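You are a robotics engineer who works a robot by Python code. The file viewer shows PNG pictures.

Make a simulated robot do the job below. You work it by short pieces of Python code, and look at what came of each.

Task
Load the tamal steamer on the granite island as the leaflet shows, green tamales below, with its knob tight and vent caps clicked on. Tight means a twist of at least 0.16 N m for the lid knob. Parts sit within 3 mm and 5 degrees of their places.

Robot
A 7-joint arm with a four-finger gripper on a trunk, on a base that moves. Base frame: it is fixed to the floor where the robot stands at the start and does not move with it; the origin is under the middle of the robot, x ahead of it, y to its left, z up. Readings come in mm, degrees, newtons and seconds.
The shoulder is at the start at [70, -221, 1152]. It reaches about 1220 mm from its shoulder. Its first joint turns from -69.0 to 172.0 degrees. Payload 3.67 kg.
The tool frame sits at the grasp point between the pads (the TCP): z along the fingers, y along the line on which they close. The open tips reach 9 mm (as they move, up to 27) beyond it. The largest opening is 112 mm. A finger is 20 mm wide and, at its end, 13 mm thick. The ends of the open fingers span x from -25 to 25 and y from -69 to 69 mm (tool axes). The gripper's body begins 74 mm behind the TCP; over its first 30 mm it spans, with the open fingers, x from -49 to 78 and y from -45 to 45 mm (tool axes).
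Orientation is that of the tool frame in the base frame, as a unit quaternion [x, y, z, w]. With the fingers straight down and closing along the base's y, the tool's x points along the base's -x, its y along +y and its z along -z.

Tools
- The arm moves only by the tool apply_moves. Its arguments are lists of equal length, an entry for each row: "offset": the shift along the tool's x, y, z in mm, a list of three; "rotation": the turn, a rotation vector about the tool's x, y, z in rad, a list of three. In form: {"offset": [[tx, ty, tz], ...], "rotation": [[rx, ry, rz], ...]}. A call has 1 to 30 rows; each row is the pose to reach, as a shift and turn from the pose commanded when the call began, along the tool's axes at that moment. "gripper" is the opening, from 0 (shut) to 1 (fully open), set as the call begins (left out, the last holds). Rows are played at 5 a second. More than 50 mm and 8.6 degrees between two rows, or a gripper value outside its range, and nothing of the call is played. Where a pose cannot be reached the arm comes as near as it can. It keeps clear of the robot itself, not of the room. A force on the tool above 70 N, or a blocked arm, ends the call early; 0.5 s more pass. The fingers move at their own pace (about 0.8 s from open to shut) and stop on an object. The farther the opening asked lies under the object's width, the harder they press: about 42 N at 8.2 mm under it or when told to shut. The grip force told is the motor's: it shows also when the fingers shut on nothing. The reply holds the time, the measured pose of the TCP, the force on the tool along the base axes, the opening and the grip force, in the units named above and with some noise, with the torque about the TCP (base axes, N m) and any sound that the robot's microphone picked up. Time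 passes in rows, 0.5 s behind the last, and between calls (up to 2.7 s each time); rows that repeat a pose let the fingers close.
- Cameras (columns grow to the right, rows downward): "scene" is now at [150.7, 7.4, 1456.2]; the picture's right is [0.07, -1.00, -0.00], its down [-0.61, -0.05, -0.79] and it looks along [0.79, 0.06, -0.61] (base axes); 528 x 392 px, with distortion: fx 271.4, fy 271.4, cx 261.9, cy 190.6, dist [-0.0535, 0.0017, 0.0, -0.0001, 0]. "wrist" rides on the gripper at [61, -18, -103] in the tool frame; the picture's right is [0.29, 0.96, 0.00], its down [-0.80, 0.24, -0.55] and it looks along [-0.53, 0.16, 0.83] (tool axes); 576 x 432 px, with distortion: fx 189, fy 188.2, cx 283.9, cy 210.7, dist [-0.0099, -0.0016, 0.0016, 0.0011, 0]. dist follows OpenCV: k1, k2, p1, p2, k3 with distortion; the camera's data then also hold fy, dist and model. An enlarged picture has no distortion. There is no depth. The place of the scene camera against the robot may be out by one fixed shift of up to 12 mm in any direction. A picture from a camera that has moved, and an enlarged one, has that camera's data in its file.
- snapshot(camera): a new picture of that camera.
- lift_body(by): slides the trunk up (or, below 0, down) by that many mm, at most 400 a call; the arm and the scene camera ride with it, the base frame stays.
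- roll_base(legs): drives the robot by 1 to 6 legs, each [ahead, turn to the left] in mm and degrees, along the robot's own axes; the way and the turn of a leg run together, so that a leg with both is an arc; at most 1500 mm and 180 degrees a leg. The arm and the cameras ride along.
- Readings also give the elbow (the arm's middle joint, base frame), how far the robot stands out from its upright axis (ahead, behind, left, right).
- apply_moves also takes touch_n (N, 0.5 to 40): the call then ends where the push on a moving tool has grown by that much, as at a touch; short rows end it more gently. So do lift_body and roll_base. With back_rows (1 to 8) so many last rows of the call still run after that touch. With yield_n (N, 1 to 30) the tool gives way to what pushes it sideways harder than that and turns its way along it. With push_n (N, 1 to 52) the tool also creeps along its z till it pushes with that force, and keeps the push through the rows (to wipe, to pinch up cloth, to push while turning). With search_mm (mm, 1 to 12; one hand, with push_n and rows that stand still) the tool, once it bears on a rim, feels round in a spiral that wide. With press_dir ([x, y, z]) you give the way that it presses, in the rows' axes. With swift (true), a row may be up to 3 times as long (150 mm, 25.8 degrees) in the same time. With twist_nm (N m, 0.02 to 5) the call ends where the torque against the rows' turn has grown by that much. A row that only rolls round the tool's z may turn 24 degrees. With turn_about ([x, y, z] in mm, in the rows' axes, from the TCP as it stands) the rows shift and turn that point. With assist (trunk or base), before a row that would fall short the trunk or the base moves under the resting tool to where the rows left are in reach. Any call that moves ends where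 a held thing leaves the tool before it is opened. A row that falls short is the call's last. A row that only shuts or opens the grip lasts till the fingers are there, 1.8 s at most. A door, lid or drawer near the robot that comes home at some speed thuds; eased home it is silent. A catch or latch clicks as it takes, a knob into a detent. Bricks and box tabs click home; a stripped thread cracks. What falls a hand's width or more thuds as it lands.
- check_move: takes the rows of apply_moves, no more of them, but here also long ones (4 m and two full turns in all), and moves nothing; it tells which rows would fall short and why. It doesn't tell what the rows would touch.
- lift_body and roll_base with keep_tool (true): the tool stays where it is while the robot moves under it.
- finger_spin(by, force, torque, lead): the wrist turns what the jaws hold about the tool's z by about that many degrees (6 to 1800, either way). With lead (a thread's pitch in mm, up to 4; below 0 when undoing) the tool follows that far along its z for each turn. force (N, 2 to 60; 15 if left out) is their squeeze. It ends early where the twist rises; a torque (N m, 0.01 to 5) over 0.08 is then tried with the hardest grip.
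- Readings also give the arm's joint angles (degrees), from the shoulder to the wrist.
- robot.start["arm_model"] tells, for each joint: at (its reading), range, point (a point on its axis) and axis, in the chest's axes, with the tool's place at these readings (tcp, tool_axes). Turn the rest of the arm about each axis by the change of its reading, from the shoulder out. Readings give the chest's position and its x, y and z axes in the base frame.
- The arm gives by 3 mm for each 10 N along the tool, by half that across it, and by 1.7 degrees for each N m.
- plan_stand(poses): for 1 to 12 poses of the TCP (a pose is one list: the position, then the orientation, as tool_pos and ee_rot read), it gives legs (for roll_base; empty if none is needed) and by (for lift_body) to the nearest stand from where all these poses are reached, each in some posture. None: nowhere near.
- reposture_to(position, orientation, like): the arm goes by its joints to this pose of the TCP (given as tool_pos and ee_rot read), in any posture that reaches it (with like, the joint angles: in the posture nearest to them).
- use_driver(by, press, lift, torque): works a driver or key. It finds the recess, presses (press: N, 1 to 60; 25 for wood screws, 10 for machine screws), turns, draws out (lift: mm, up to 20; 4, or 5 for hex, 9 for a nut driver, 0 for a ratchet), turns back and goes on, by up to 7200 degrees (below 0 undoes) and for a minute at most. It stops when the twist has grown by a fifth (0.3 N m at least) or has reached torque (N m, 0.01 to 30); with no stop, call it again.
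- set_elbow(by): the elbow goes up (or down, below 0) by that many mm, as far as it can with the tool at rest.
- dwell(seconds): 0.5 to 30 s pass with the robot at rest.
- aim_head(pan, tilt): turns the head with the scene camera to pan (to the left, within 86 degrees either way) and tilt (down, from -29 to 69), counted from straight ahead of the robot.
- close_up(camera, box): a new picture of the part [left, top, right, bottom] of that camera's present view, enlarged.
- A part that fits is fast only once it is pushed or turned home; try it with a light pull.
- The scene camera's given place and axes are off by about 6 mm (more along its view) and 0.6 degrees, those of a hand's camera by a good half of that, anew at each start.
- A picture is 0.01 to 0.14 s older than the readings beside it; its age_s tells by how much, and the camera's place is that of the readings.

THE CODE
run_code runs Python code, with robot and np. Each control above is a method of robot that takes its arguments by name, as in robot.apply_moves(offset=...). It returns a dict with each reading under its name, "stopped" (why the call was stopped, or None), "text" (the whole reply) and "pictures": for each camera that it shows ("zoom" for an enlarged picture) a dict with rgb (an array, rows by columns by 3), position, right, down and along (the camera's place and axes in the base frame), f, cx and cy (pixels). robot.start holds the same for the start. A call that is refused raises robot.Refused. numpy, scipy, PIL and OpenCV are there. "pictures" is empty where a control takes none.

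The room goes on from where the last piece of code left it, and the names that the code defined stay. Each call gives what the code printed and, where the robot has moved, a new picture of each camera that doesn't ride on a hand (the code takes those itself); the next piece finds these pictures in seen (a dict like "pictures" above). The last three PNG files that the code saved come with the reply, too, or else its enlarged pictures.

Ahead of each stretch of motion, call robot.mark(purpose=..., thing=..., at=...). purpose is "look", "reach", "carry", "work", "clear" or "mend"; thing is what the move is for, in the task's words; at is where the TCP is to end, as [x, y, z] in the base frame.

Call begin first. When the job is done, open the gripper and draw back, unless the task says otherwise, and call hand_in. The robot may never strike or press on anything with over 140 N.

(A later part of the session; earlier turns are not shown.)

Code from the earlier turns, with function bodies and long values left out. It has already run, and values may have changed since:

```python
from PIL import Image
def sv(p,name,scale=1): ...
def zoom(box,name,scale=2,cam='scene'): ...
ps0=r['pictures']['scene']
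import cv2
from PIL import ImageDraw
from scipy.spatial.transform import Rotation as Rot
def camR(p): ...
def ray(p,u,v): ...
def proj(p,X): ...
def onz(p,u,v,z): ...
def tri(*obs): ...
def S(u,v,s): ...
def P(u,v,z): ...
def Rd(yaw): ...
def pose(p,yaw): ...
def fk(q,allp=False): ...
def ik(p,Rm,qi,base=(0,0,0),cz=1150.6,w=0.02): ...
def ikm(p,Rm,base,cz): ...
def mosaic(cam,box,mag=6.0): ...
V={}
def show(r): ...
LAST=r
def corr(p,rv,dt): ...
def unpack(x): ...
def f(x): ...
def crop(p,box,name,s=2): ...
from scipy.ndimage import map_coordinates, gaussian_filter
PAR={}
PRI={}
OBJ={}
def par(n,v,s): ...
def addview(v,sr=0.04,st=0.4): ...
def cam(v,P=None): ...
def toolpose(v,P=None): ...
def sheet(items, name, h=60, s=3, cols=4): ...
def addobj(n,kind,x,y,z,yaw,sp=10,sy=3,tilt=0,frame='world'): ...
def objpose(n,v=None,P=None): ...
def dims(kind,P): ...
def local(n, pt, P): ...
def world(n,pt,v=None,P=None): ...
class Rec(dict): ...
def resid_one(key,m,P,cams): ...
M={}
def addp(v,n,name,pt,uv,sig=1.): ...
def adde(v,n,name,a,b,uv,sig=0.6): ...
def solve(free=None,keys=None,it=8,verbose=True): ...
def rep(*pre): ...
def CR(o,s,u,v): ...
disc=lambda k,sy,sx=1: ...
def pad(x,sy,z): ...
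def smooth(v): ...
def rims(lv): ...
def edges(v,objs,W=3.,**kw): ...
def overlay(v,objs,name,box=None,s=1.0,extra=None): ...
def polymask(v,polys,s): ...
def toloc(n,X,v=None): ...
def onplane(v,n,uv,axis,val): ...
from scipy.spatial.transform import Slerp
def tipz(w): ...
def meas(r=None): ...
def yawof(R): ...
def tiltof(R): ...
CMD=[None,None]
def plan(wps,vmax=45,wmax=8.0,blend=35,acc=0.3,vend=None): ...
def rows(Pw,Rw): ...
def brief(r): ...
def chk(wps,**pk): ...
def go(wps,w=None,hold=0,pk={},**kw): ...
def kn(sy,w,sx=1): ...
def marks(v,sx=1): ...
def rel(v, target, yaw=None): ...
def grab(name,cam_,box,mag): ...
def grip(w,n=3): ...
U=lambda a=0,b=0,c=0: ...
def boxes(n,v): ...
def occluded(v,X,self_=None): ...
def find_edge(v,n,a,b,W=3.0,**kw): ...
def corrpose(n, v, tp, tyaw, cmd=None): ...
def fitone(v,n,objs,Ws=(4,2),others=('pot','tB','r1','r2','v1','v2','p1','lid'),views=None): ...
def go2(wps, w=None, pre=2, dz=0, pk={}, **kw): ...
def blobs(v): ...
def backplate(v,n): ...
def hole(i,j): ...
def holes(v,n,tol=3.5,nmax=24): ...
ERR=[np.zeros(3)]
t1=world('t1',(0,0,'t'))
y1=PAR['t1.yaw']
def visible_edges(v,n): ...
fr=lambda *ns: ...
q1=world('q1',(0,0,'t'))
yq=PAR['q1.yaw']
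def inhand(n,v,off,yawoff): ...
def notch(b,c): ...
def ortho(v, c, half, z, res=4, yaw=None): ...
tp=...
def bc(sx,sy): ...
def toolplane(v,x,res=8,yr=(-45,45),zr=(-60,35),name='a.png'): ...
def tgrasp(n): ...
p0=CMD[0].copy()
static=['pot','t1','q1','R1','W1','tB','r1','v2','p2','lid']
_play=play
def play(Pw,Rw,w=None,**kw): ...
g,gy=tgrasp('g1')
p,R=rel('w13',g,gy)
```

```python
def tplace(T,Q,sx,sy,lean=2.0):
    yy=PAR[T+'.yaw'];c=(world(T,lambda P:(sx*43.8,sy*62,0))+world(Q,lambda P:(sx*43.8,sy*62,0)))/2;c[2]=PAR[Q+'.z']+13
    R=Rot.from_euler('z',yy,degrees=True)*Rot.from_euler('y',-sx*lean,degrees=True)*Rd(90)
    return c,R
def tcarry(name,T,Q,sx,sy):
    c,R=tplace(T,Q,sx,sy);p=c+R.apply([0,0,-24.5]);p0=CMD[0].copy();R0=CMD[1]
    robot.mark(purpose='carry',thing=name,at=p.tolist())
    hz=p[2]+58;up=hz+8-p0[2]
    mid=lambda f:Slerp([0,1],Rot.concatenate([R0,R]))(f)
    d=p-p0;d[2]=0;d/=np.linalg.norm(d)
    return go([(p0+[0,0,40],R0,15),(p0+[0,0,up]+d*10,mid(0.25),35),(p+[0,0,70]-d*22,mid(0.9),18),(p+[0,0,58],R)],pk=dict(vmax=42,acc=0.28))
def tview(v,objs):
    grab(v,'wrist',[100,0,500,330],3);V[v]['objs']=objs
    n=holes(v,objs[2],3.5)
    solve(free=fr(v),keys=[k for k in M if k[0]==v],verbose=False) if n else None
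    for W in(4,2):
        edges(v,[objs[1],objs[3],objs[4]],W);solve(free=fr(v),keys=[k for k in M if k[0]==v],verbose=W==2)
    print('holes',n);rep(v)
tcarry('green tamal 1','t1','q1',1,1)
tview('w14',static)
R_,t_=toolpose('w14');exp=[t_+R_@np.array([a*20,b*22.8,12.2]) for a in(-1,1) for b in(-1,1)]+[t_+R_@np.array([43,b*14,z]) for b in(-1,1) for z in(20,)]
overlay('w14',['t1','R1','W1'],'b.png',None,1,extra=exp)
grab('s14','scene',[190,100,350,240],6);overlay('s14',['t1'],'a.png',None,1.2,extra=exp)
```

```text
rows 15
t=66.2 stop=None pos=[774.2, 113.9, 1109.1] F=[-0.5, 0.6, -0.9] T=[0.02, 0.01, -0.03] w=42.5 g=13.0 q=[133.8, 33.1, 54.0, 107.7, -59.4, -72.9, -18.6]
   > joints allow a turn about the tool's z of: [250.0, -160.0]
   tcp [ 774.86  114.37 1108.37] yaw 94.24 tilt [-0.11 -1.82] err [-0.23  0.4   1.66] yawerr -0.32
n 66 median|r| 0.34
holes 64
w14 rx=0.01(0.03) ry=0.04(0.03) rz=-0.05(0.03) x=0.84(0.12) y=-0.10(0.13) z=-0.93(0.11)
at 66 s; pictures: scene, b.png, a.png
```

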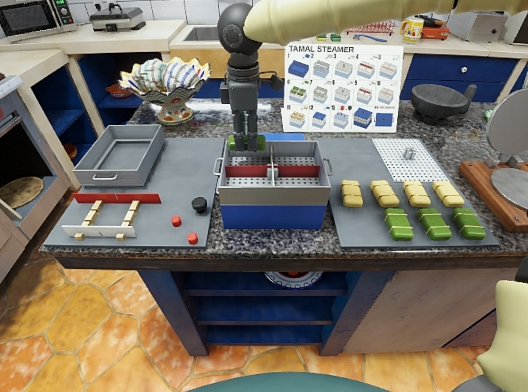

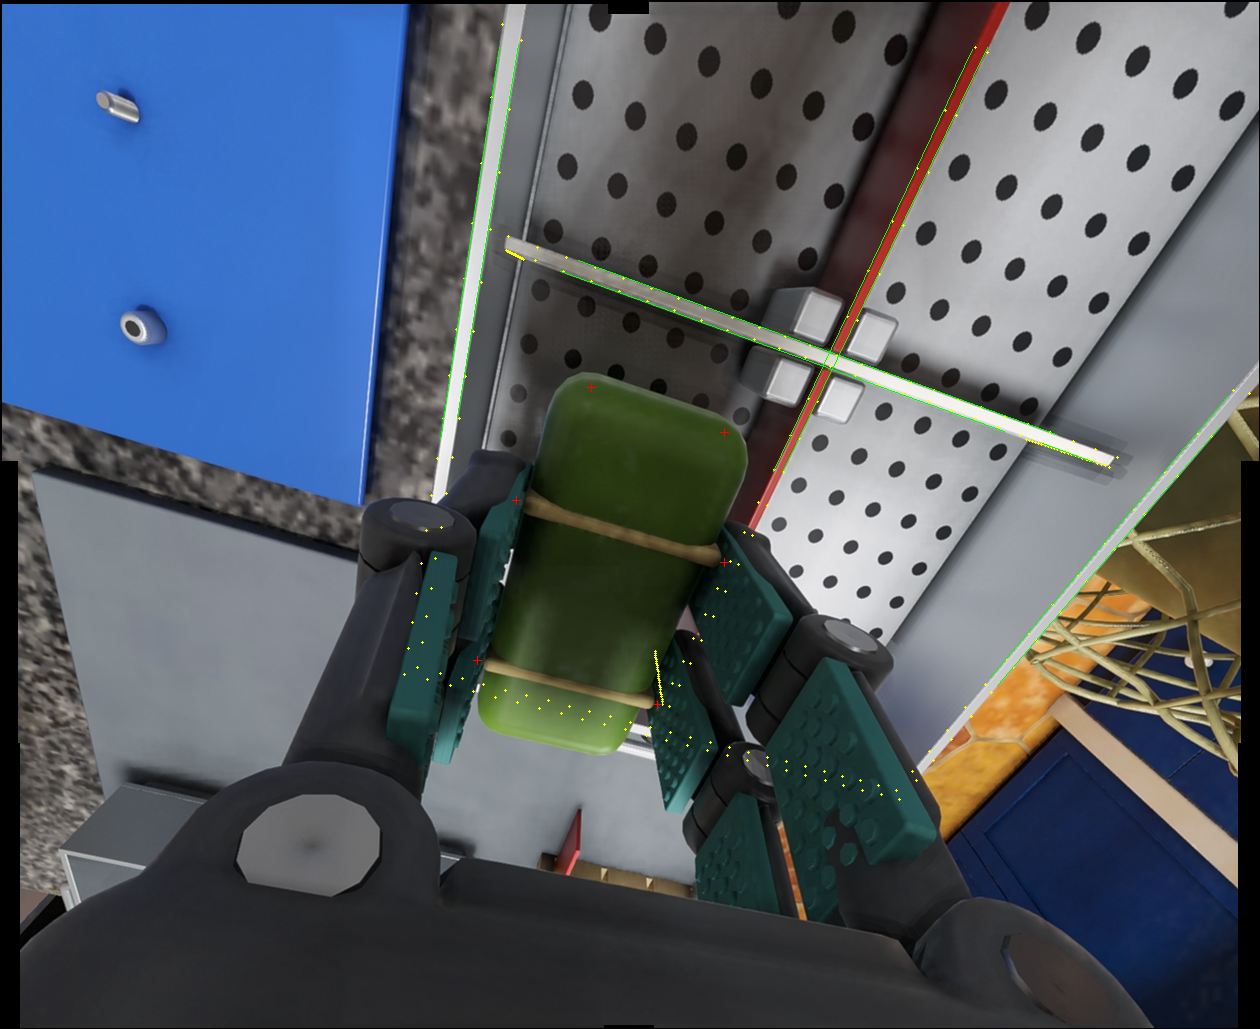

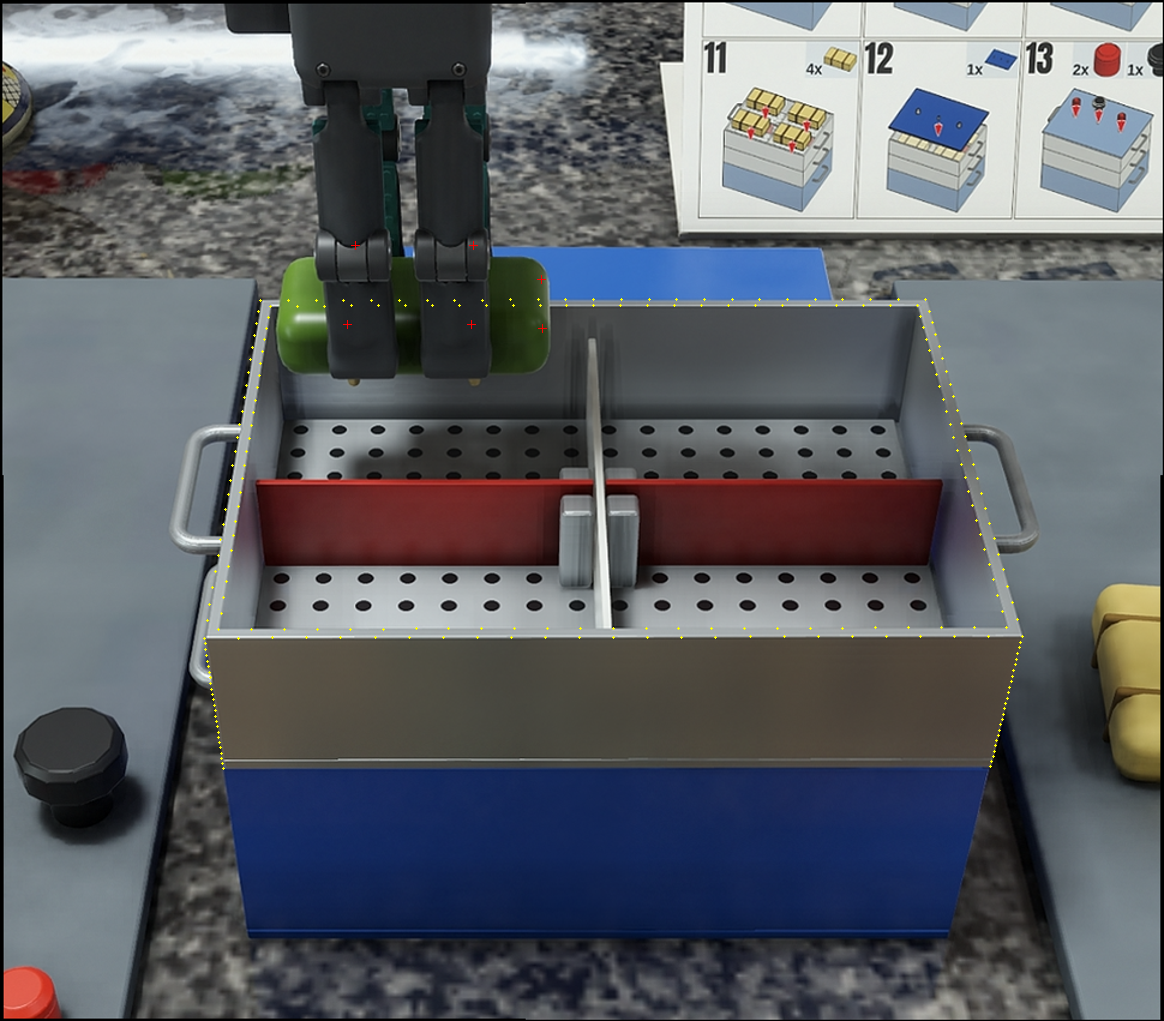

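```python
def bands(v,z=11.5):
    R_,t_=toolpose(v);c=cam(v);im=smooth(v);out=[]
    for x0 in(20,-20):
        xs=np.arange(-7,7.01,0.1)+x0;o=[]
        for y in(-12,-6,0,6,12):
            uv=proj(c,np.c_[xs,0*xs+y,0*xs+z]@R_.T+t_)
            pr=np.stack([map_coordinates(im[...,k],[uv[:,1],uv[:,0]],order=1) for k in range(3)],-1)
            ch=(pr[:,0]+3)/(pr[:,1]+3);d=ch-np.median(ch);d=np.where(d>0.5*d.max(),d,0);o.append((xs*d).sum()/d.sum())
        out.append(o)
    out=np.array(out);a,b=out.mean(1);cl=R_.T@(c['position']-t_)
    k=39.94/(a-b);zz=cl[2]+(z-cl[2])*k;xc=cl[0]+((a+b)/2-cl[0])*k
    print('bands',out.round(1).tolist(),'-> x',round(xc,2),'z',round(zz,2));return xc,zz
def tlower(v,T,Q,sx,sy,xo=None):
    xc,zz=bands(v);xc=xc if xo is None else xo;assert abs(xc)<3
    c,R=tplace(T,Q,sx,sy);p,Rc=rel(v,c+R.apply([-xc,0,-24.5]),R);print(p,yawof(Rc),tiltof(Rc),CMD[0])
    return go([(p+[0,0,50],Rc,2),(p+[0,0,-4],Rc)],pk=dict(vmax=5,wmax=1,acc=0.8),touch_n=3)
bands('w14')
r=tlower('w14','t1','q1',1,1,xo=0.5)
```

```text
bands [[19.9, 19.9, 19.9, 19.9, 20.0], [-20.1, -20.0, -20.0, -20.0, -20.0]] -> x 0.02 z 11.39
bands [[19.9, 19.9, 19.9, 19.9, 20.0], [-20.1, -20.0, -20.0, -20.0, -20.0]] -> x 0.02 z 11.39
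[ 775.05  114.9  1048.75] 94.63231908889142 [ 0.28 -2.07] [ 774.86  114.37 1108.37]
rows 14
t=69.6 stop=stopped in row 14: the force on the tool changed by as much as was asked; the commanded pose now lies on the row's line, as far along as the tool got pos=[773.9, 115.7, 1049.6] F=[0.5, -0.1, -1.5] T=[0.02, -0.01, -0.05] w=42.5 g=13.3 q=[130.5, 33.0, 52.1, 109.9, -63.6, -67.9, -16.7]
   > joints allow a turn about the tool's z of: [250.0, -160.0]
   > stopped in row 14: the force on the tool changed by as much as was asked; the commanded pose now lies on the row's line, as far along as the tool got
   tcp [ 774.82  115.34 1049.56] yaw 94.72 tilt [ 0.35 -2.39] err [-0.23  0.44  4.81] yawerr 0.09
   commanded now [ 775.05  114.9  1049.54]
at 70 s; pictures: scene
```

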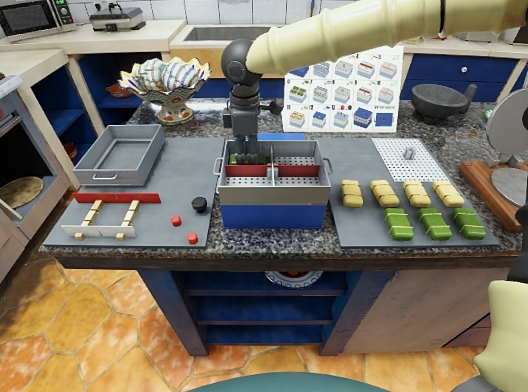

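```python
tview('w15',static)
R_,t_=toolpose('w15');xc,zz=bands('w15')
print('tamal centre in tier',toloc('t1',t_+R_@np.array([xc,0,zz+12.6])))
for nm,y,z in[('outer tip',-(23.75+13),20),('outer at rim',-(23.75+17.8),-11),('knuckle',-(23.75+20.6),-22),('inner at divider',23.75+16.2,1)]: print(nm,toloc('t1',t_+R_@np.array([0,y,z])))
overlay('w15',['t1','R1','W1'],'b.png',None,0.9)
```

```text
n 64 median|r| 0.4
holes 25
w15 rx=-0.02(0.03) ry=0.02(0.03) rz=-0.07(0.03) x=0.34(0.08) y=0.29(0.09) z=-0.22(0.07)
bands [[19.8, 19.8, 19.8, 19.9, 19.9], [-20.2, -20.1, -20.1, -20.1, -20.1]] -> x -0.1 z 11.42
tamal centre in tier [ 44.43  63.68 -34.07]
outer tip [ 80.98  63.72 -28.49]
outer at rim [84.46 63.63  2.68]
knuckle [86.78 63.61 13.79]
inner at divider [  3.54  63.35 -12.77]
at 70 s; pictures: b.png
```

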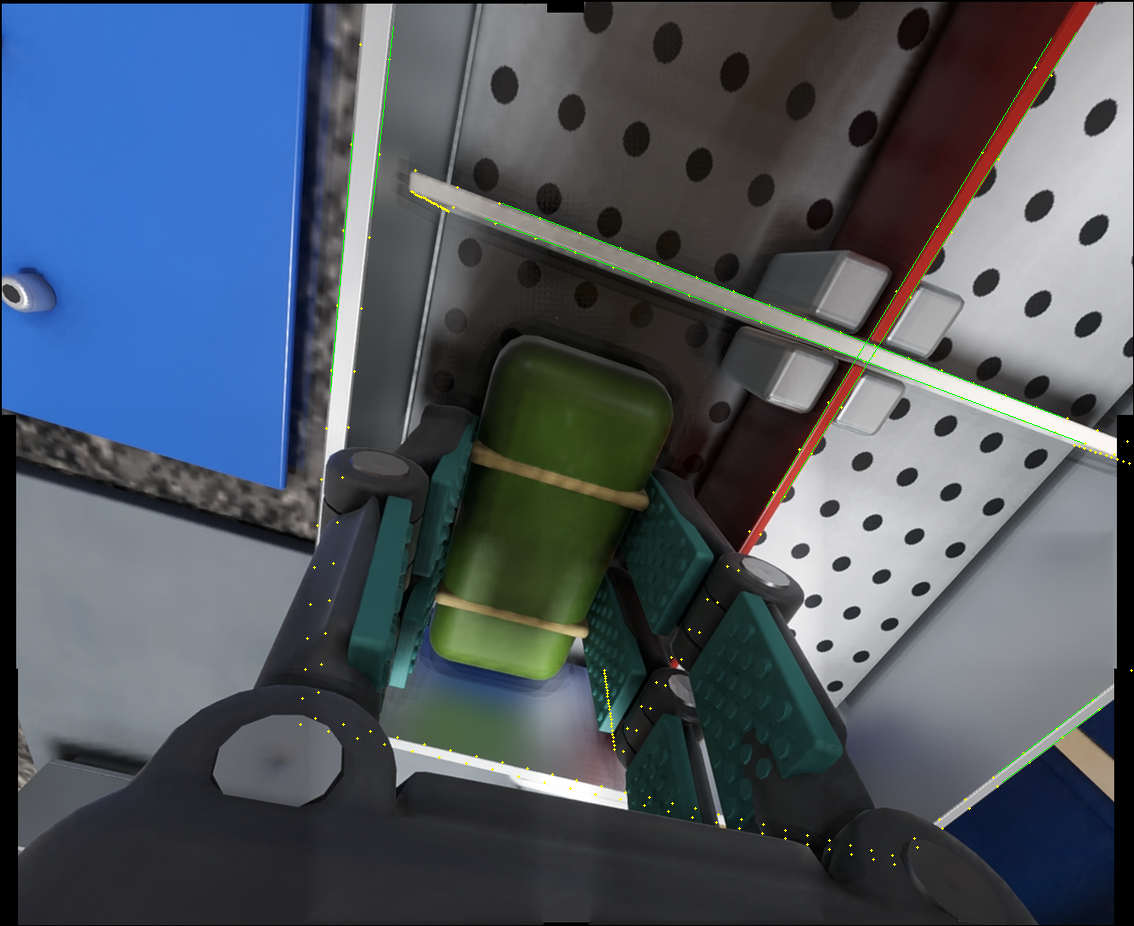

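```python
def tleave(nxt,name,rim):
    g,gy=tgrasp(nxt);p0=CMD[0].copy();R0=CMD[1];R=Rd(gy)
    mid=lambda f:Slerp([0,1],Rot.concatenate([R0,R]))(f)
    robot.mark(purpose='reach',thing=name,at=g.tolist())
    top=rim+52;d=g-p0;d[2]=0;d/=np.linalg.norm(d)
    return go2([(p0+[0,0,26],R0,4),(np.r_[p0[:2],top+8],R0,14),(np.r_[(g-d*12)[:2],top+4],mid(0.85),40),(g+[0,0,36],R)],w=47.5,dz=-0.6,pre=2,pk=dict(acc=0.28))
tleave('g2','green tamal 2',1060)
grab('s16','scene',[190,110,350,240],6);grab('w16','wrist',[180,60,420,280],3)
def tcheck(v,n,fname='b.png'):
    # fit a tamal below the hand by its ties
    c=cam(v);im=smooth(v);R_,t_=objpose(n);res=[]
    for sy in(-1,1):
        o=[]
        for x in(-14,-7,0,7,14):
            ys=np.arange(-7,7.01,0.1)+sy*20;uv=proj(c,np.c_[0*ys+x,ys,0*ys+0.5]@R_.T+t_)
            pr=np.stack([map_coordinates(im[...,k],[uv[:,1],uv[:,0]],order=1) for k in range(3)],-1)
            ch=(pr[:,0]+3)/(pr[:,1]+3);d=ch-np.median(ch);d=np.where(d>0.5*d.max(),d,0);o.append((ys*d).sum()/d.sum()-sy*20)
        res.append(o)
    print('tie offsets along the tamal',np.round(res,1).tolist())
    overlay(v,[],fname,None,1.2,extra=[world(n,bc(a,b)) for a in(-1,1) for b in(-1,1)]);return np.median(res)
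dy=tcheck('w16','g2');sv(V['s16'],'a.png',1)
```

```text
rows 19
t=74.7 stop=None pos=[664.4, -262.3, 1006.2] F=[-0.6, 0.1, 0.2] T=[0.01, -0.03, -0.04] w=47.0 g=0.0 q=[152.9, 88.9, 37.6, 133.4, -82.2, -97.0, 60.9]
   > joints allow a turn about the tool's z of: [110.0, -230.0]
   tcp [ 664.49 -262.66 1006.24] yaw 0.72 tilt [-0.11 -0.11] err [-0.59  0.48  1.24] yawerr 0.26
tie offsets along the tamal [[-0.5, -0.5, -0.5, -0.6, -0.6], [-0.4, -0.5, -0.6, -0.6, -0.6]]
at 75 s; pictures: scene, b.png, a.png
```

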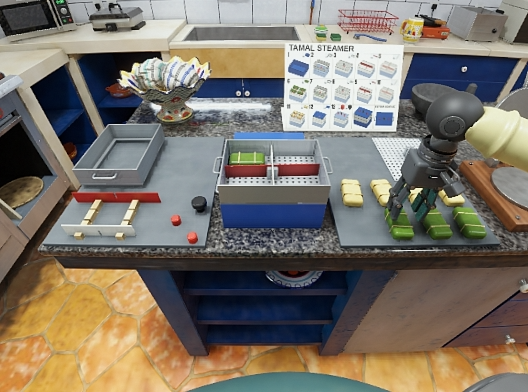

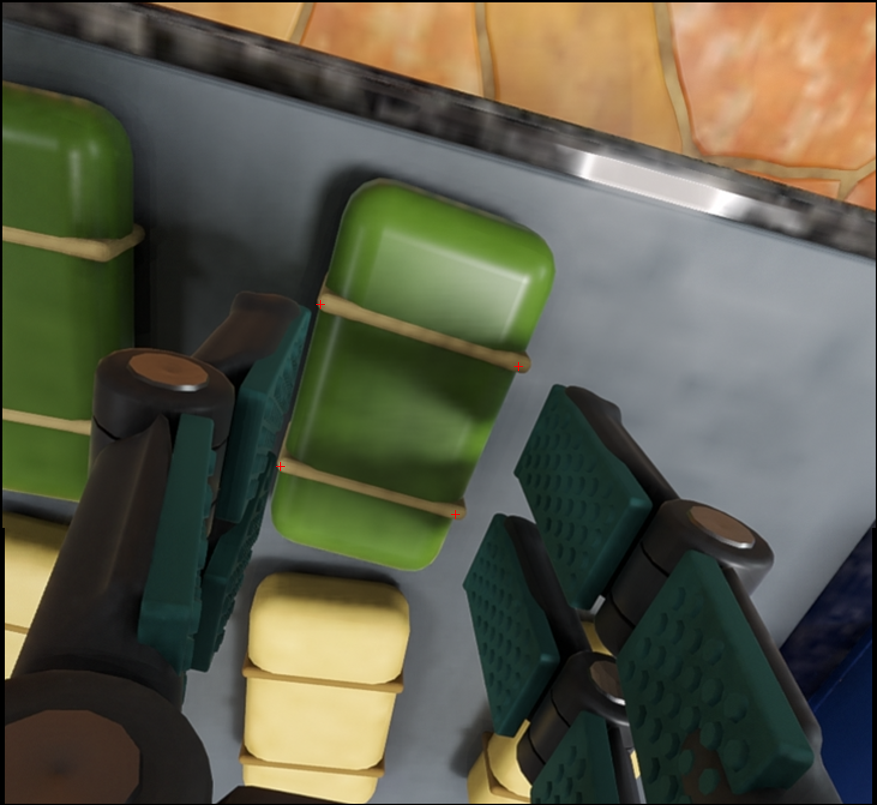

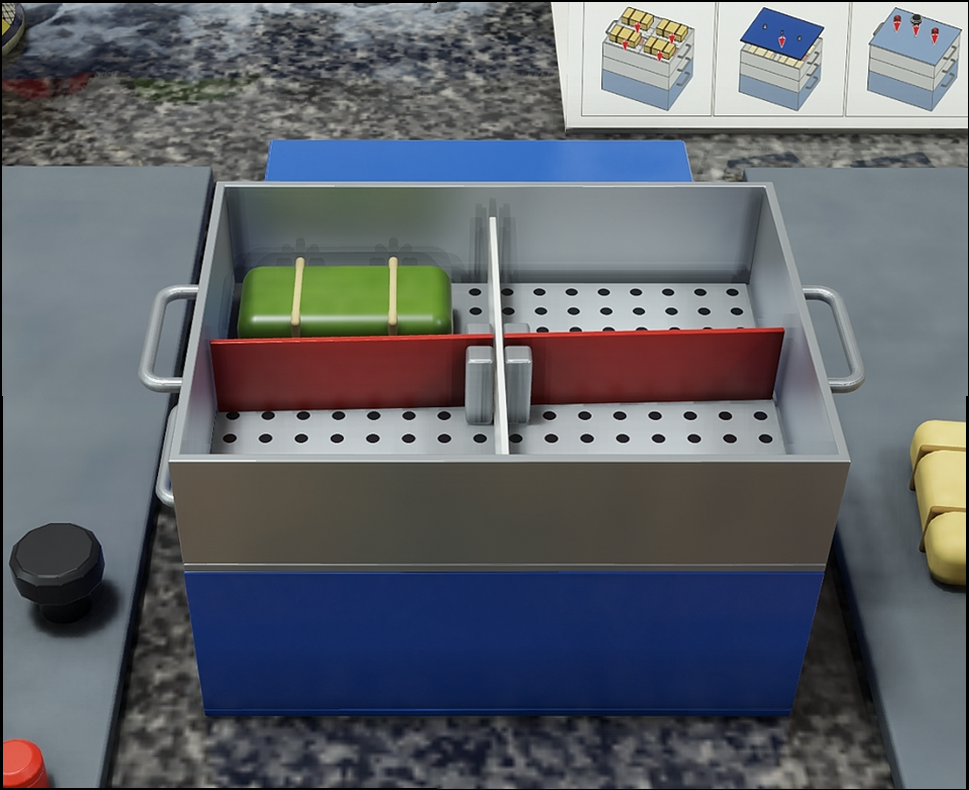

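```python
print(LAST['text'])
V['s16']['objs']=static
addobj('t1b','tier',*t1,y1,sp=3,sy=1,tilt=0.03);PRI['t1b.z']=(PAR['t1.z'],0.05)
addobj('q1b','plate',*q1,yq,sp=3,sy=1,tilt=0.03);PRI['q1b.z']=(PAR['q1.z'],0.05)
addobj('R1b','red',*(q1+[0,0,35.7]),yq+2,sp=2,sy=2,tilt=1);PRI['R1b.z']=(PAR['R1.z'],0.2)
addobj('W1b','wht',*(q1+[0,0,35.7]),yq-90,sp=2,sy=2,tilt=1);PRI['W1b.z']=(PAR['R1.z'],0.2)
addobj('G1','tam',*world('t1',lambda P:(44.4,63.7,-23.5)),y1,sp=3,sy=3);PRI['G1.z']=(PAR['q1.z']+25.3,0.3)
V['s16']['objs']=['pot','t1b','q1b','R1b','W1b','G1','lid']
for pt,uv in[((1,1,'t'),(211,340)),((1,-1,'t'),(783,327)),((-1,1,'b'),(219,410)),((-1,-1,'b'),(774,400))]: addp('s16','R1b',str(pt),pt,uv,1.5)
for sg,uv in[((1,1),(300,261)),((1,-1),(393,261)),((-1,1),(296,318)),((-1,-1),(392,318))]: addp('s16','G1',str(sg),bc(*sg),uv,1.5)
print(holes('s16','q1b',3))
for W in(4,2):
    edges('s16',['pot','t1b','R1b','W1b','lid'],W)
    solve(free=fr('s16','t1b','q1b','R1b','W1b','G1'),keys=[k for k in M if k[0]=='s16'])
rep('s16','t1','t1b','q1','q1b','R1b','W1b','G1');print(V['s16']['position'],V['s14']['position'])
print(toloc('t1b',world('G1',(0,0,'t'))))
overlay('s16',['pot','t1b','R1b','W1b'],'a.png',None,1.2)
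c0=cam('s0');c1=cam('s1')
print('press handle top',tri((c0,*proj(c0,[onz(corr(ps0,np.zeros(3),np.zeros(3)),*S(1255,132,2.5),1200)])[0]),(c1,3000,0)) if 0 else '')
for z in(1200,1250,1300,1350): print(z,onz(ps0,*S(1255,132,2.5),z))
print('hinge',onz(ps0,*S(1195,435,2.5),975))
```

```text
time_s: 74.7
tool_pos: [664.4, -262.3, 1006.2]
ee_rot: [-0.007, 1.0, 0.0, 0.001]
force: [-0.6, 0.1, 0.2]
torque: [0.01, -0.03, -0.04]
width: 47.0
grasp_force: 0.0
joint angles: [152.9, 88.9, 37.6, 133.4, -82.2, -97.0, 60.9]
elbow: [407.7, -663.5, 1162.8]
joints allow a turn about the tool's z of: [110.0, -230.0]
trunk travel left (down, up): [-600.0, 240.0]
robot x, y, heading: [80.3, 12.0, 17.0]
stands out: [534.0, 280.0, 300.0, 825.0]
chest position: [82.8, 11.4, 1149.1]
chest axes: [[0.9557, 0.2943, -0.0002], [-0.2943, 0.9557, 0.0005], [0.0003, -0.0005, 1.0]]
head pan, tilt: [-12.9, 43.1]
42
n 106 median|r| 0.18
  bad (('s16', 'G1', '(1, -1)'), [-0.0, -3.6])
  bad (('s16', 'R1b', "((-1, -1, 't'), (-1, 1, 't'))"), [6.6, 6.6])
n 106 median|r| 0.17
  bad (('s16', 'G1', '(1, -1)'), [-0.0, -3.9])
s16 rx=0.02(0.02) ry=-0.00(0.03) rz=0.01(0.04) x=0.05(0.30) y=0.43(0.28) z=-0.26(0.24) trx=0.00(-1.00) try=0.00(-1.00) trz=0.00(-1.00) tx=0.00(-1.00) ty=0.00(-1.00) tz=0.00(-1.00)
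t1 x=737.09(0.05) y=48.22(0.04) z=1059.96(0.04) yaw=4.56(0.03) rx=-0.01(0.02) ry=0.02(0.02)
t1b x=737.52(0.25) y=48.51(0.15) z=1059.95(0.05) yaw=4.35(0.07) rx=-0.00(0.03) ry=0.01(0.03)
q1 x=737.21(0.07) y=49.34(0.06) z=1011.22(0.08) yaw=4.45(0.04) rx=-0.01(0.05) ry=0.05(0.07)
q1b x=736.35(0.24) y=49.05(0.14) z=1011.22(0.05) yaw=4.32(0.08) rx=-0.00(0.03) ry=0.00(0.03)
R1b x=736.37(0.36) y=49.35(0.45) z=1046.83(0.19) yaw=5.81(0.62) rx=-0.44(0.49) ry=-0.30(0.75)
W1b x=736.83(1.97) y=49.01(0.23) z=1046.81(0.20) yaw=-85.62(0.12) rx=-0.26(0.98) ry=-0.77(0.90)
G1 x=777.78(0.85) y=115.12(0.36) z=1036.52(0.30) yaw=5.11(0.73)
[ 226.6   33.3 1443.8] [ 226.7   33.3 1447.2]
[ 45.2   63.37 -23.42]
press handle top 
1200 [ 1866.12 -1224.56  1200.  ]
1250 [1531.34 -984.13 1250.  ]
1300 [1196.56 -743.7  1300.  ]
1350 [ 861.78 -503.27 1350.  ]
hinge [ 922.01 -650.03  975.  ]
at 75 s; pictures: a.png
```

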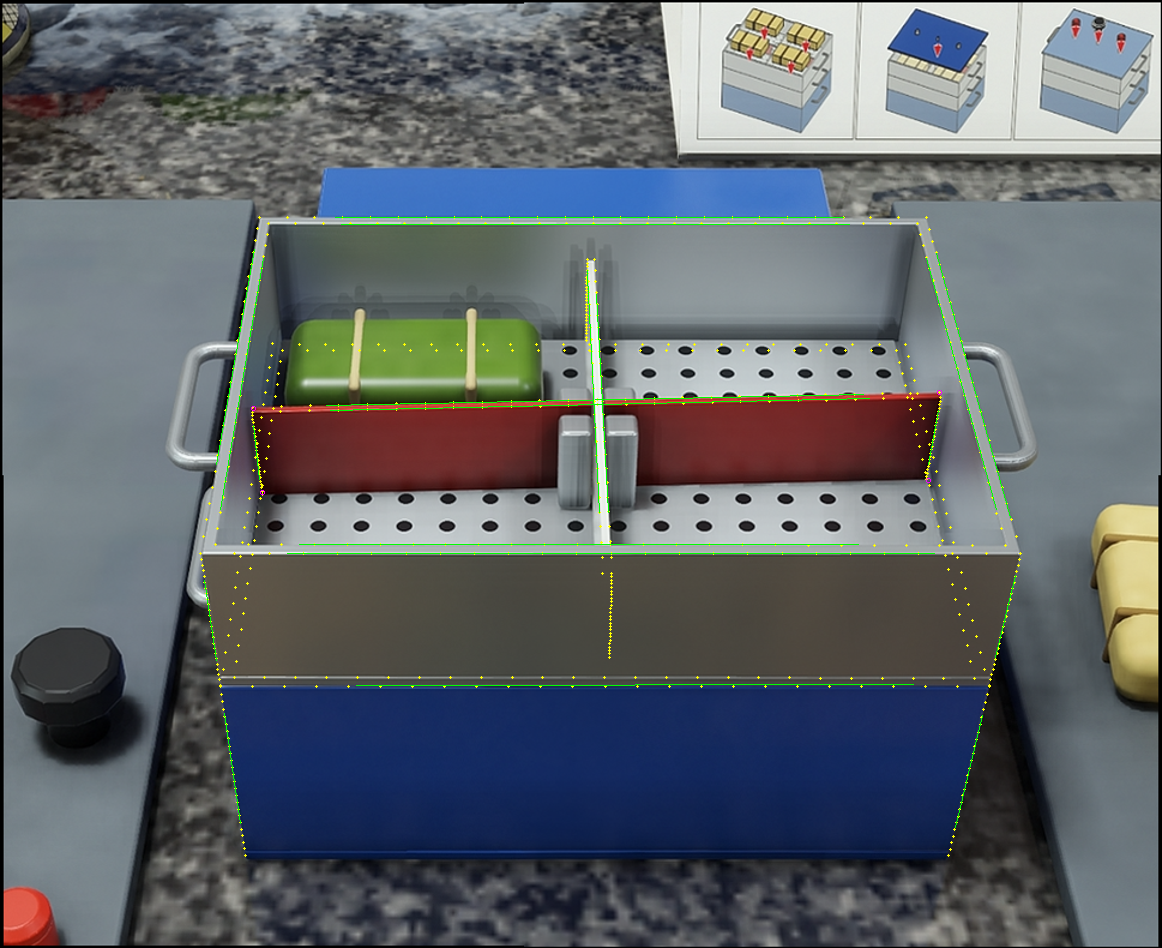

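```python
def tpick(v,n,dy):
    g,gy=tgrasp(n);g=g+objpose(n)[0]@np.array([0,dy,0]);p,R=rel(v,g+[0,0,0.7],gy)
    go([(p,R)],w=58,pk=dict(vmax=16,acc=0.45))
    r=grip(39.5,2);assert 41<r['width']<45 and r['grasp_force']>8
static=['pot','t1b','q1b','R1b','W1b','G1','tB','r1','v2','p2','lid']
tpick('w16','g2',dy)
tcarry('green tamal 2','t1b','q1b',-1,-1);print(LAST['elbow'])
tview('w17',static);bands('w17')
overlay('w17',['t1b','R1b','W1b'],'b.png',None,0.8)
```

```text
rows 4
t=75.8 stop=None pos=[664.7, -262.3, 968.5] F=[-0.1, 0.5, 0.9] T=[0.03, -0.03, 0.01] w=57.8 g=0.0 q=[150.4, 89.6, 35.2, 133.9, -85.8, -94.0, 61.2]
   > joints allow a turn about the tool's z of: [110.0, -230.0]
   tcp [ 665.16 -262.69  968.52] yaw 0.09 tilt [-0.1   0.03] err [ 0.72  0.09 -1.14] yawerr -0.26
t=76.6 stop=None pos=[664.1, -261.9, 969.2] F=[-0.4, -1.0, 2.3] T=[0.01, -0.01, 0.0] w=42.4 g=12.6 q=[150.4, 89.6, 35.3, 133.9, -85.7, -94.0, 61.2]
   > mean force: [-0.19, -0.26, 1.44]
   > joints allow a turn about the tool's z of: [110.0, -230.0]
   tcp [ 664.15 -262.76  969.53] yaw 0.24 tilt [-0.05  0.12] err [-0.28  0.02 -0.13] yawerr -0.11
rows 16
t=80.4 stop=None pos=[700.0, -15.5, 1105.2] F=[-1.2, -0.1, -0.8] T=[0.03, 0.0, 0.03] w=42.4 g=12.8 q=[135.4, 51.6, 57.9, 122.1, -62.5, -82.0, -16.7]
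   > joints allow a turn about the tool's z of: [270.0, -160.0]
   tcp [ 700.52  -15.7  1105.82] yaw 94.3 tilt [-0.29  2.02] err [ 1.73  0.58 -0.88] yawerr -0.04
[574.9, -472.2, 1387.2]
n 68 median|r| 0.23
holes 29
w17 rx=0.04(0.03) ry=0.00(0.03) rz=-0.02(0.03) x=0.42(0.12) y=-0.45(0.12) z=-0.31(0.09)
bands [[21.1, 21.1, 21.0, 21.1, 21.1], [-18.6, -18.6, -18.6, -18.6, -18.6]] -> x 0.83 z 12.3
at 80 s; pictures: scene, b.png
```

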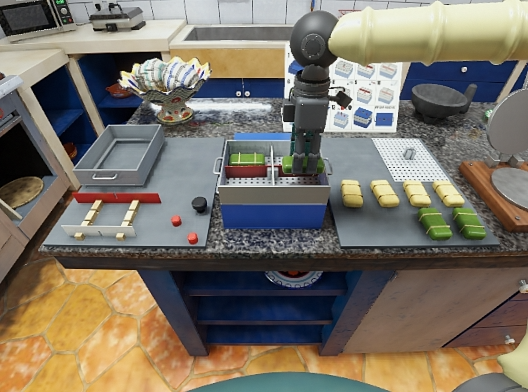

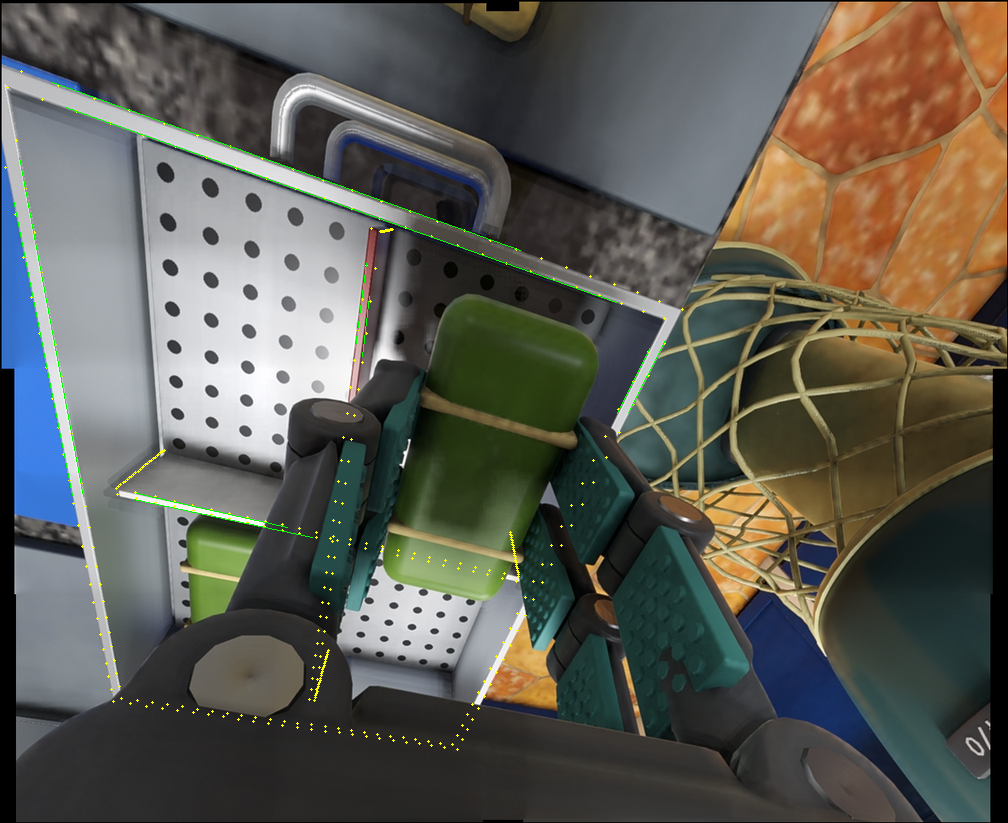

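```python
def tlower(v,T,Q,sx,sy):
    xc,zz=bands(v);assert abs(xc)<3.5 and 9<zz<15
    c,R=tplace(T,Q,sx,sy);p,Rc=rel(v,c+R.apply([-xc,0,-(zz+12.6)]),R)
    r=go([(p+[0,0,50],Rc,2),(p+[0,0,-4],Rc)],pk=dict(vmax=5,wmax=1,acc=0.8),touch_n=3)
    print('height over planned seat',round(CMD[0][2]-p[2],1));return r
def tdown(v,objs,T):
    tview(v,objs);R_,t_=toolpose(v);xc,zz=bands(v)
    print('tamal centre in tier',toloc(T,t_+R_@np.array([xc,0,zz+12.6])),'yaw',yawof(Rot.from_matrix(R_))-90-PAR[T+'.yaw'],'tilt',tiltof(Rot.from_matrix(R_)))
r=tlower('w17','t1b','q1b',-1,-1)
tdown('w18',static,'t1b');overlay('w18',['t1b','R1b','W1b'],'b.png',None,0.7)
```

```text
bands [[21.1, 21.1, 21.0, 21.1, 21.1], [-18.6, -18.6, -18.6, -18.6, -18.6]] -> x 0.83 z 12.3
rows 13
t=83.6 stop=stopped in row 13: the force on the tool changed by as much as was asked; the commanded pose now lies on the row's line, as far along as the tool got pos=[698.7, -14.9, 1050.5] F=[-0.4, -0.4, -1.1] T=[0.02, 0.0, -0.01] w=42.4 g=12.7 q=[131.9, 51.9, 55.4, 124.5, -67.2, -77.1, -15.0]
   > joints allow a turn about the tool's z of: [270.0, -160.0]
   > stopped in row 13: the force on the tool changed by as much as was asked; the commanded pose now lies on the row's line, as far along as the tool got
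   tcp [ 699.44  -15.36 1050.33] yaw 94.29 tilt [0.15 1.95] err [ 1.04 -0.83  5.82] yawerr -0.06
   commanded now [ 698.4   -14.53 1050.32]
height over planned seat 1.8
n 58 median|r| 0.36
holes 30
w18 rx=0.03(0.03) ry=-0.01(0.03) rz=0.03(0.03) x=1.07(0.09) y=0.47(0.07) z=-0.11(0.06)
bands [[20.9, 20.9, 20.9, 20.9, 21.0], [-18.7, -18.7, -18.7, -18.7, -18.7]] -> x 0.67 z 12.41
tamal centre in tier [-44.02 -61.93 -34.45] yaw -0.08680168191555371 tilt [0.11 1.95]
at 84 s; pictures: scene, b.png
```

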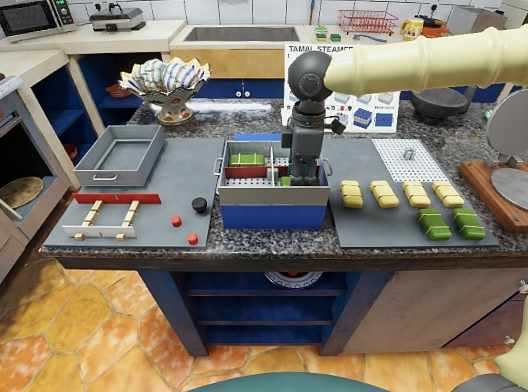

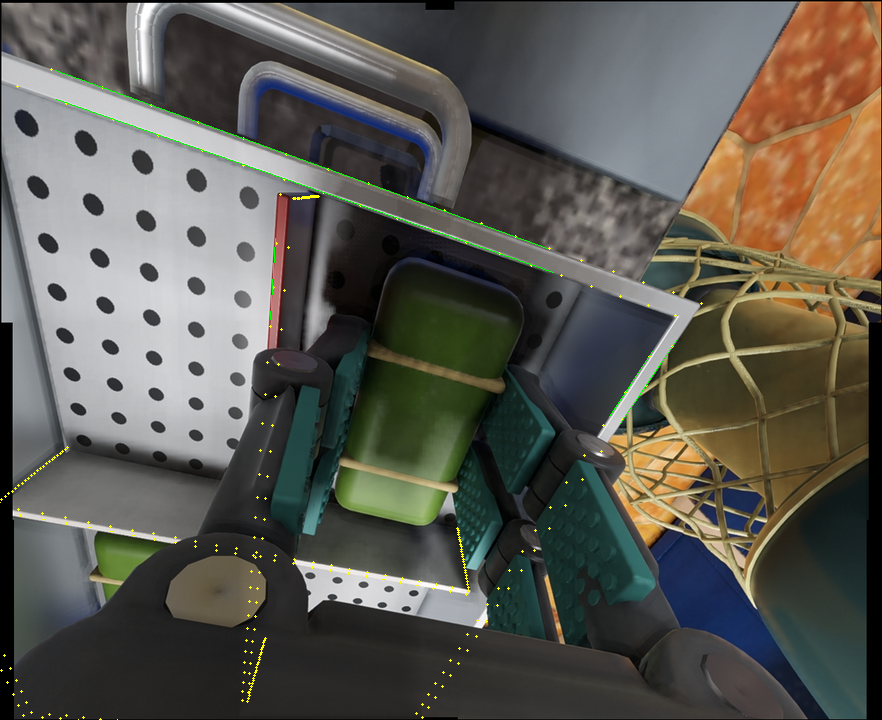

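```python
def leave(wps,w,name,at,slow=(2,6,12,20,30),dz=-0.6,pre=2,pk={}):
    p0=CMD[0].copy();R0=CMD[1];robot.mark(purpose='reach',thing=name,at=list(map(float,at)))
    CMD[0]=p0+[0,0,slow[-1]];Pw,Rw=plan(wps,**pk);CMD[0]=p0
    head=[p0+[0,0,dz]]*pre+[p0+[0,0,s] for s in slow]
    Pw=np.r_[head,Pw];Rw=Rot.concatenate([R0]*len(head)+[Rw]);print('rows',len(Pw));assert len(Pw)<=30
    o,ro=rows(Pw,Rw);c=robot.check_move(offset=o,rotation=ro)
    if not c['text'].startswith('every row is in reach'): raise Exception('CHECK: '+c['text'])
    r=play(Pw,Rw,w);print('elbow',r['elbow']);return r
def tleave(nxt,name,rim):
    g,gy=tgrasp(nxt);p0=CMD[0].copy();R0=CMD[1];R=Rd(gy)
    mid=lambda f:Slerp([0,1],Rot.concatenate([R0,R]))(f)
    top=rim+50;d=g-p0;d[2]=0;d/=np.linalg.norm(d)
    return leave([(np.r_[p0[:2],top+6],R0,14),(np.r_[(g-d*12)[:2],top+2],mid(0.85),40),(g+[0,0,36],R)],46,name,g,pk=dict(acc=0.35,vend=0.28))
tleave('g3','green tamal 3',1060)
def stackfit(v,objs,tam=()):
    grab(v,'scene',[190,90,350,240],6);V[v]['objs']=objs;new=[]
    for o in objs[1:5]:
        n=o[:2]+'_'+v;new.append(n);addobj(n,OBJ[o]['kind'],*[PAR[o+'.'+k] for k in('x','y','z','yaw')],sp=2,sy=2,tilt=0.03);PRI[n+'.z']=(PAR[o+'.z'],0.1)
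    V[v]['objs']=[objs[0]]+new+objs[5:]
    holes(v,new[1],3)
    for W in(6,3,2):
        edges(v,[new[2]],W);edges(v,['pot','lid',new[0],new[3]],min(W,3))
        solve(free=fr(v,*new),keys=[k for k in M if k[0]==v],verbose=False)
    rep(*new);overlay(v,new,'a.png',None,1.0);return V[v]['objs']
static=stackfit('s19',static)
grab('w19','wrist',[180,60,420,280],3);dy=tcheck('w19','g3')
```

```text
rows 22
t=88.5 stop=None pos=[672.7, -353.2, 1002.7] F=[-0.8, -0.9, 0.1] T=[0.0, 0.02, -0.04] w=46.4 g=0.0 q=[139.5, 100.0, 55.6, 129.5, -86.6, -105.8, 43.3]
   > joints allow a turn about the tool's z of: [120.0, -210.0]
   tcp [ 671.8  -353.58 1003.17] yaw 6.14 tilt [ 0.23 -0.23] err [-0.31 -0.72 -1.83] yawerr -0.15
elbow [344.3, -680.0, 1092.8]
t1_s19 x=735.80(0.32) y=47.95(0.16) z=1059.93(0.10) yaw=4.02(0.07) rx=0.00(0.03) ry=0.01(0.03)
q1_s19 x=737.03(0.32) y=48.74(0.16) z=1011.23(0.10) yaw=3.98(0.08) rx=-0.00(0.03) ry=-0.00(0.03)
R1_s19 x=737.08(0.36) y=48.79(0.24) z=1046.84(0.10) yaw=6.16(0.14) rx=-0.00(0.03) ry=0.00(0.03)
W1_s19 x=736.84(2.00) y=48.82(0.23) z=1046.81(0.10) yaw=-85.99(0.12) rx=0.00(0.03) ry=0.00(0.03)
tie offsets along the tamal [[-1.7, -1.8, -1.8, -1.8, -1.8], [-1.6, -1.6, -1.6, -1.7, -1.7]]
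at 88 s; pictures: scene, a.png, b.png
```

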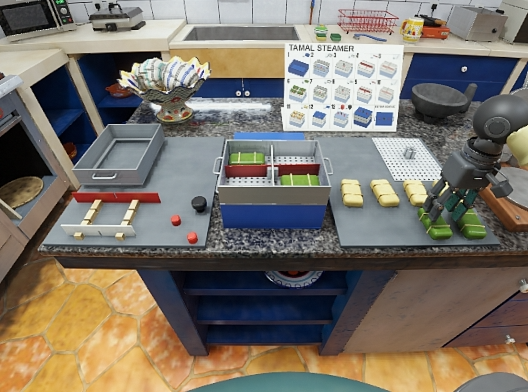

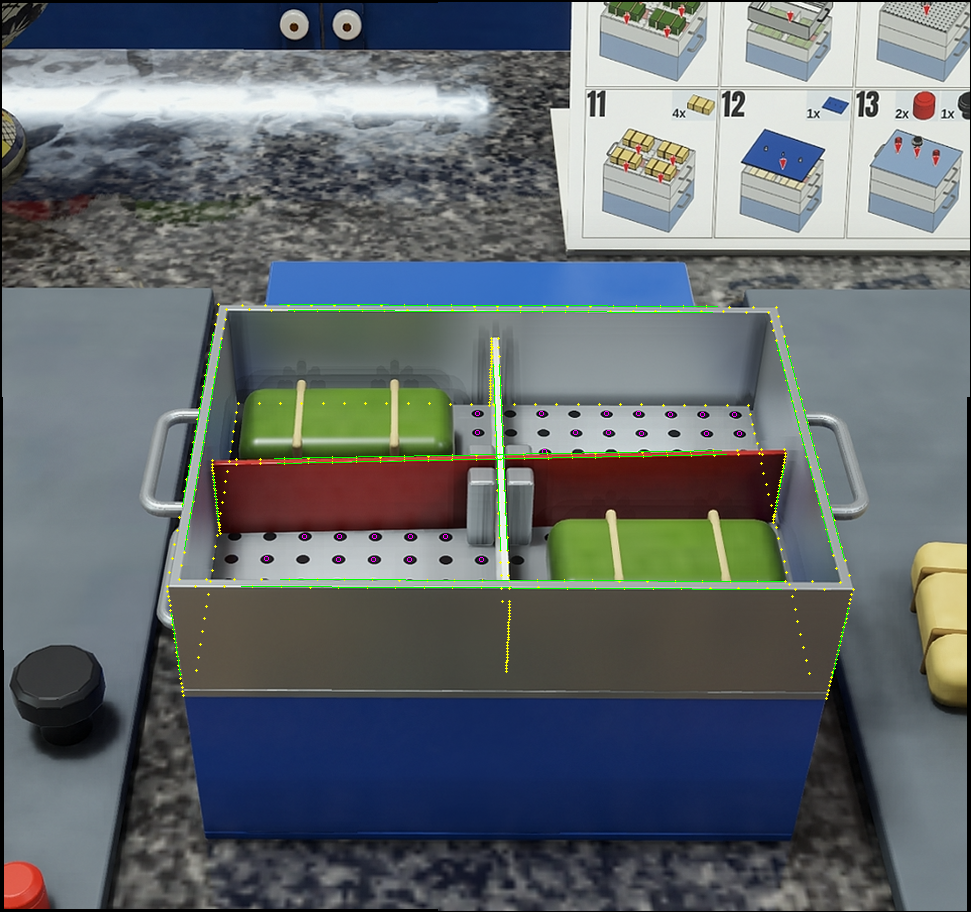

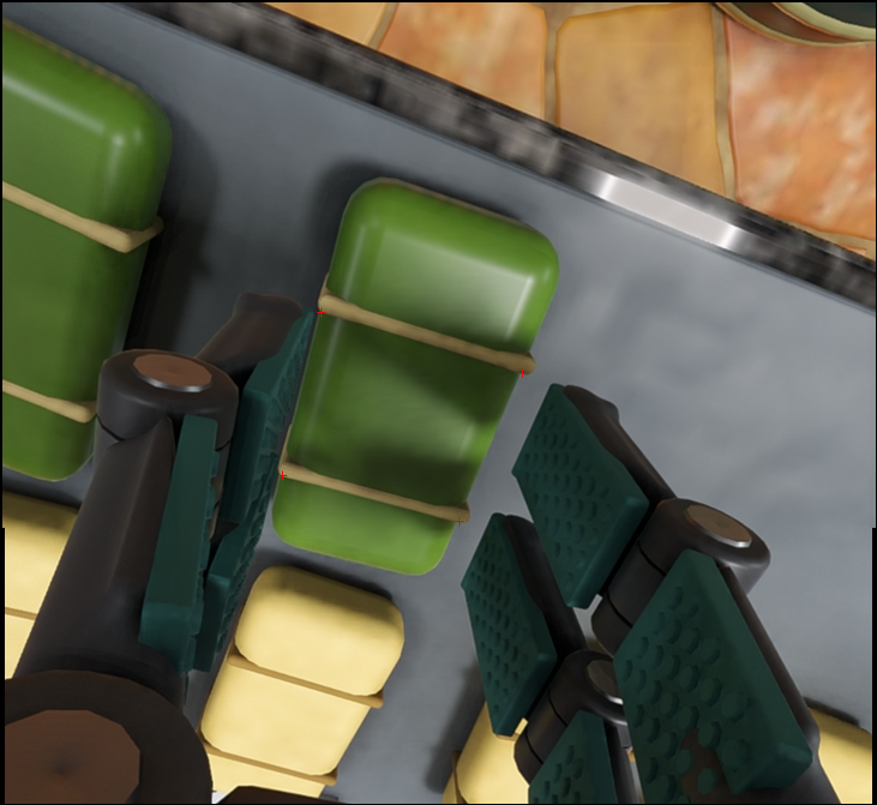

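```python
def tplace(T,Q,sx,sy,lean=1.0):
    yy=PAR['pot.yaw'];c=world('pot',lambda P:(TX[0],sy*62+TX[1],0));c[2]=PAR[Q+'.z']+13
    R=Rot.from_euler('z',yy,degrees=True)*Rot.from_euler('y',-sx*lean,degrees=True)*Rd(90)
    return c,R
print([toloc('pot',world(n,(0,0,'t'))) for n in static[1:4]])
TX=[42.9,0.0]
tpick('w19','g3',dy)
tcarry('green tamal 3',static[1],static[2],1,-1);print(LAST['elbow'])
tview('w20',static);bands('w20')
overlay('w20',static[1:5],'b.png',None,0.7)
```

```text
[array([-1.8 , -0.35, 56.02]), array([-0.51,  0.34,  7.32]), array([-0.46,  0.39, 42.93])]
rows 4
t=89.5 stop=None pos=[670.6, -351.5, 970.7] F=[0.5, 0.2, -0.2] T=[-0.02, 0.01, 0.01] w=58.5 g=0.0 q=[137.5, 100.7, 53.2, 130.0, -89.4, -103.2, 43.1]
   > joints allow a turn about the tool's z of: [130.0, -210.0]
   tcp [ 671.09 -351.62  970.09] yaw 6.16 tilt [-0.16  0.44] err [-0.22  1.05  0.86] yawerr -0.19
t=90.3 stop=None pos=[670.9, -351.7, 972.2] F=[0.4, 0.2, 1.8] T=[0.0, 0.0, 0.02] w=43.1 g=15.7 q=[137.6, 100.6, 53.3, 130.0, -89.2, -103.2, 42.6]
   > mean force: [0.18, -0.06, 0.87]
   > joints allow a turn about the tool's z of: [130.0, -210.0]
   tcp [ 670.84 -352.    972.52] yaw 6.73 tilt [-0.13  0.31] err [-0.47  0.67  3.29] yawerr 0.39
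rows 16
t=94.0 stop=None pos=[783.8, -9.9, 1107.5] F=[-0.2, -0.2, -1.2] T=[0.04, 0.0, -0.01] w=43.1 g=15.2 q=[127.5, 50.7, 63.8, 112.5, -68.0, -84.9, -21.5]
   > joints allow a turn about the tool's z of: [270.0, -150.0]
   tcp [ 784.47   -9.7  1107.35] yaw 94.22 tilt [ 0.2  -0.83] err [-0.09  0.52  0.63] yawerr -0.07
[607.5, -458.2, 1353.5]
n 16 median|r| 0.76
holes 0
w20 rx=0.00(0.04) ry=0.00(0.04) rz=-0.01(0.04) x=-0.10(0.13) y=-0.18(0.14) z=-0.42(0.13)
bands [[20.5, 20.5, 20.5, 20.5, 20.5], [-18.7, -18.6, -18.6, -18.6, -18.6]] -> x -0.26 z 13.82
at 94 s; pictures: scene, b.png
```

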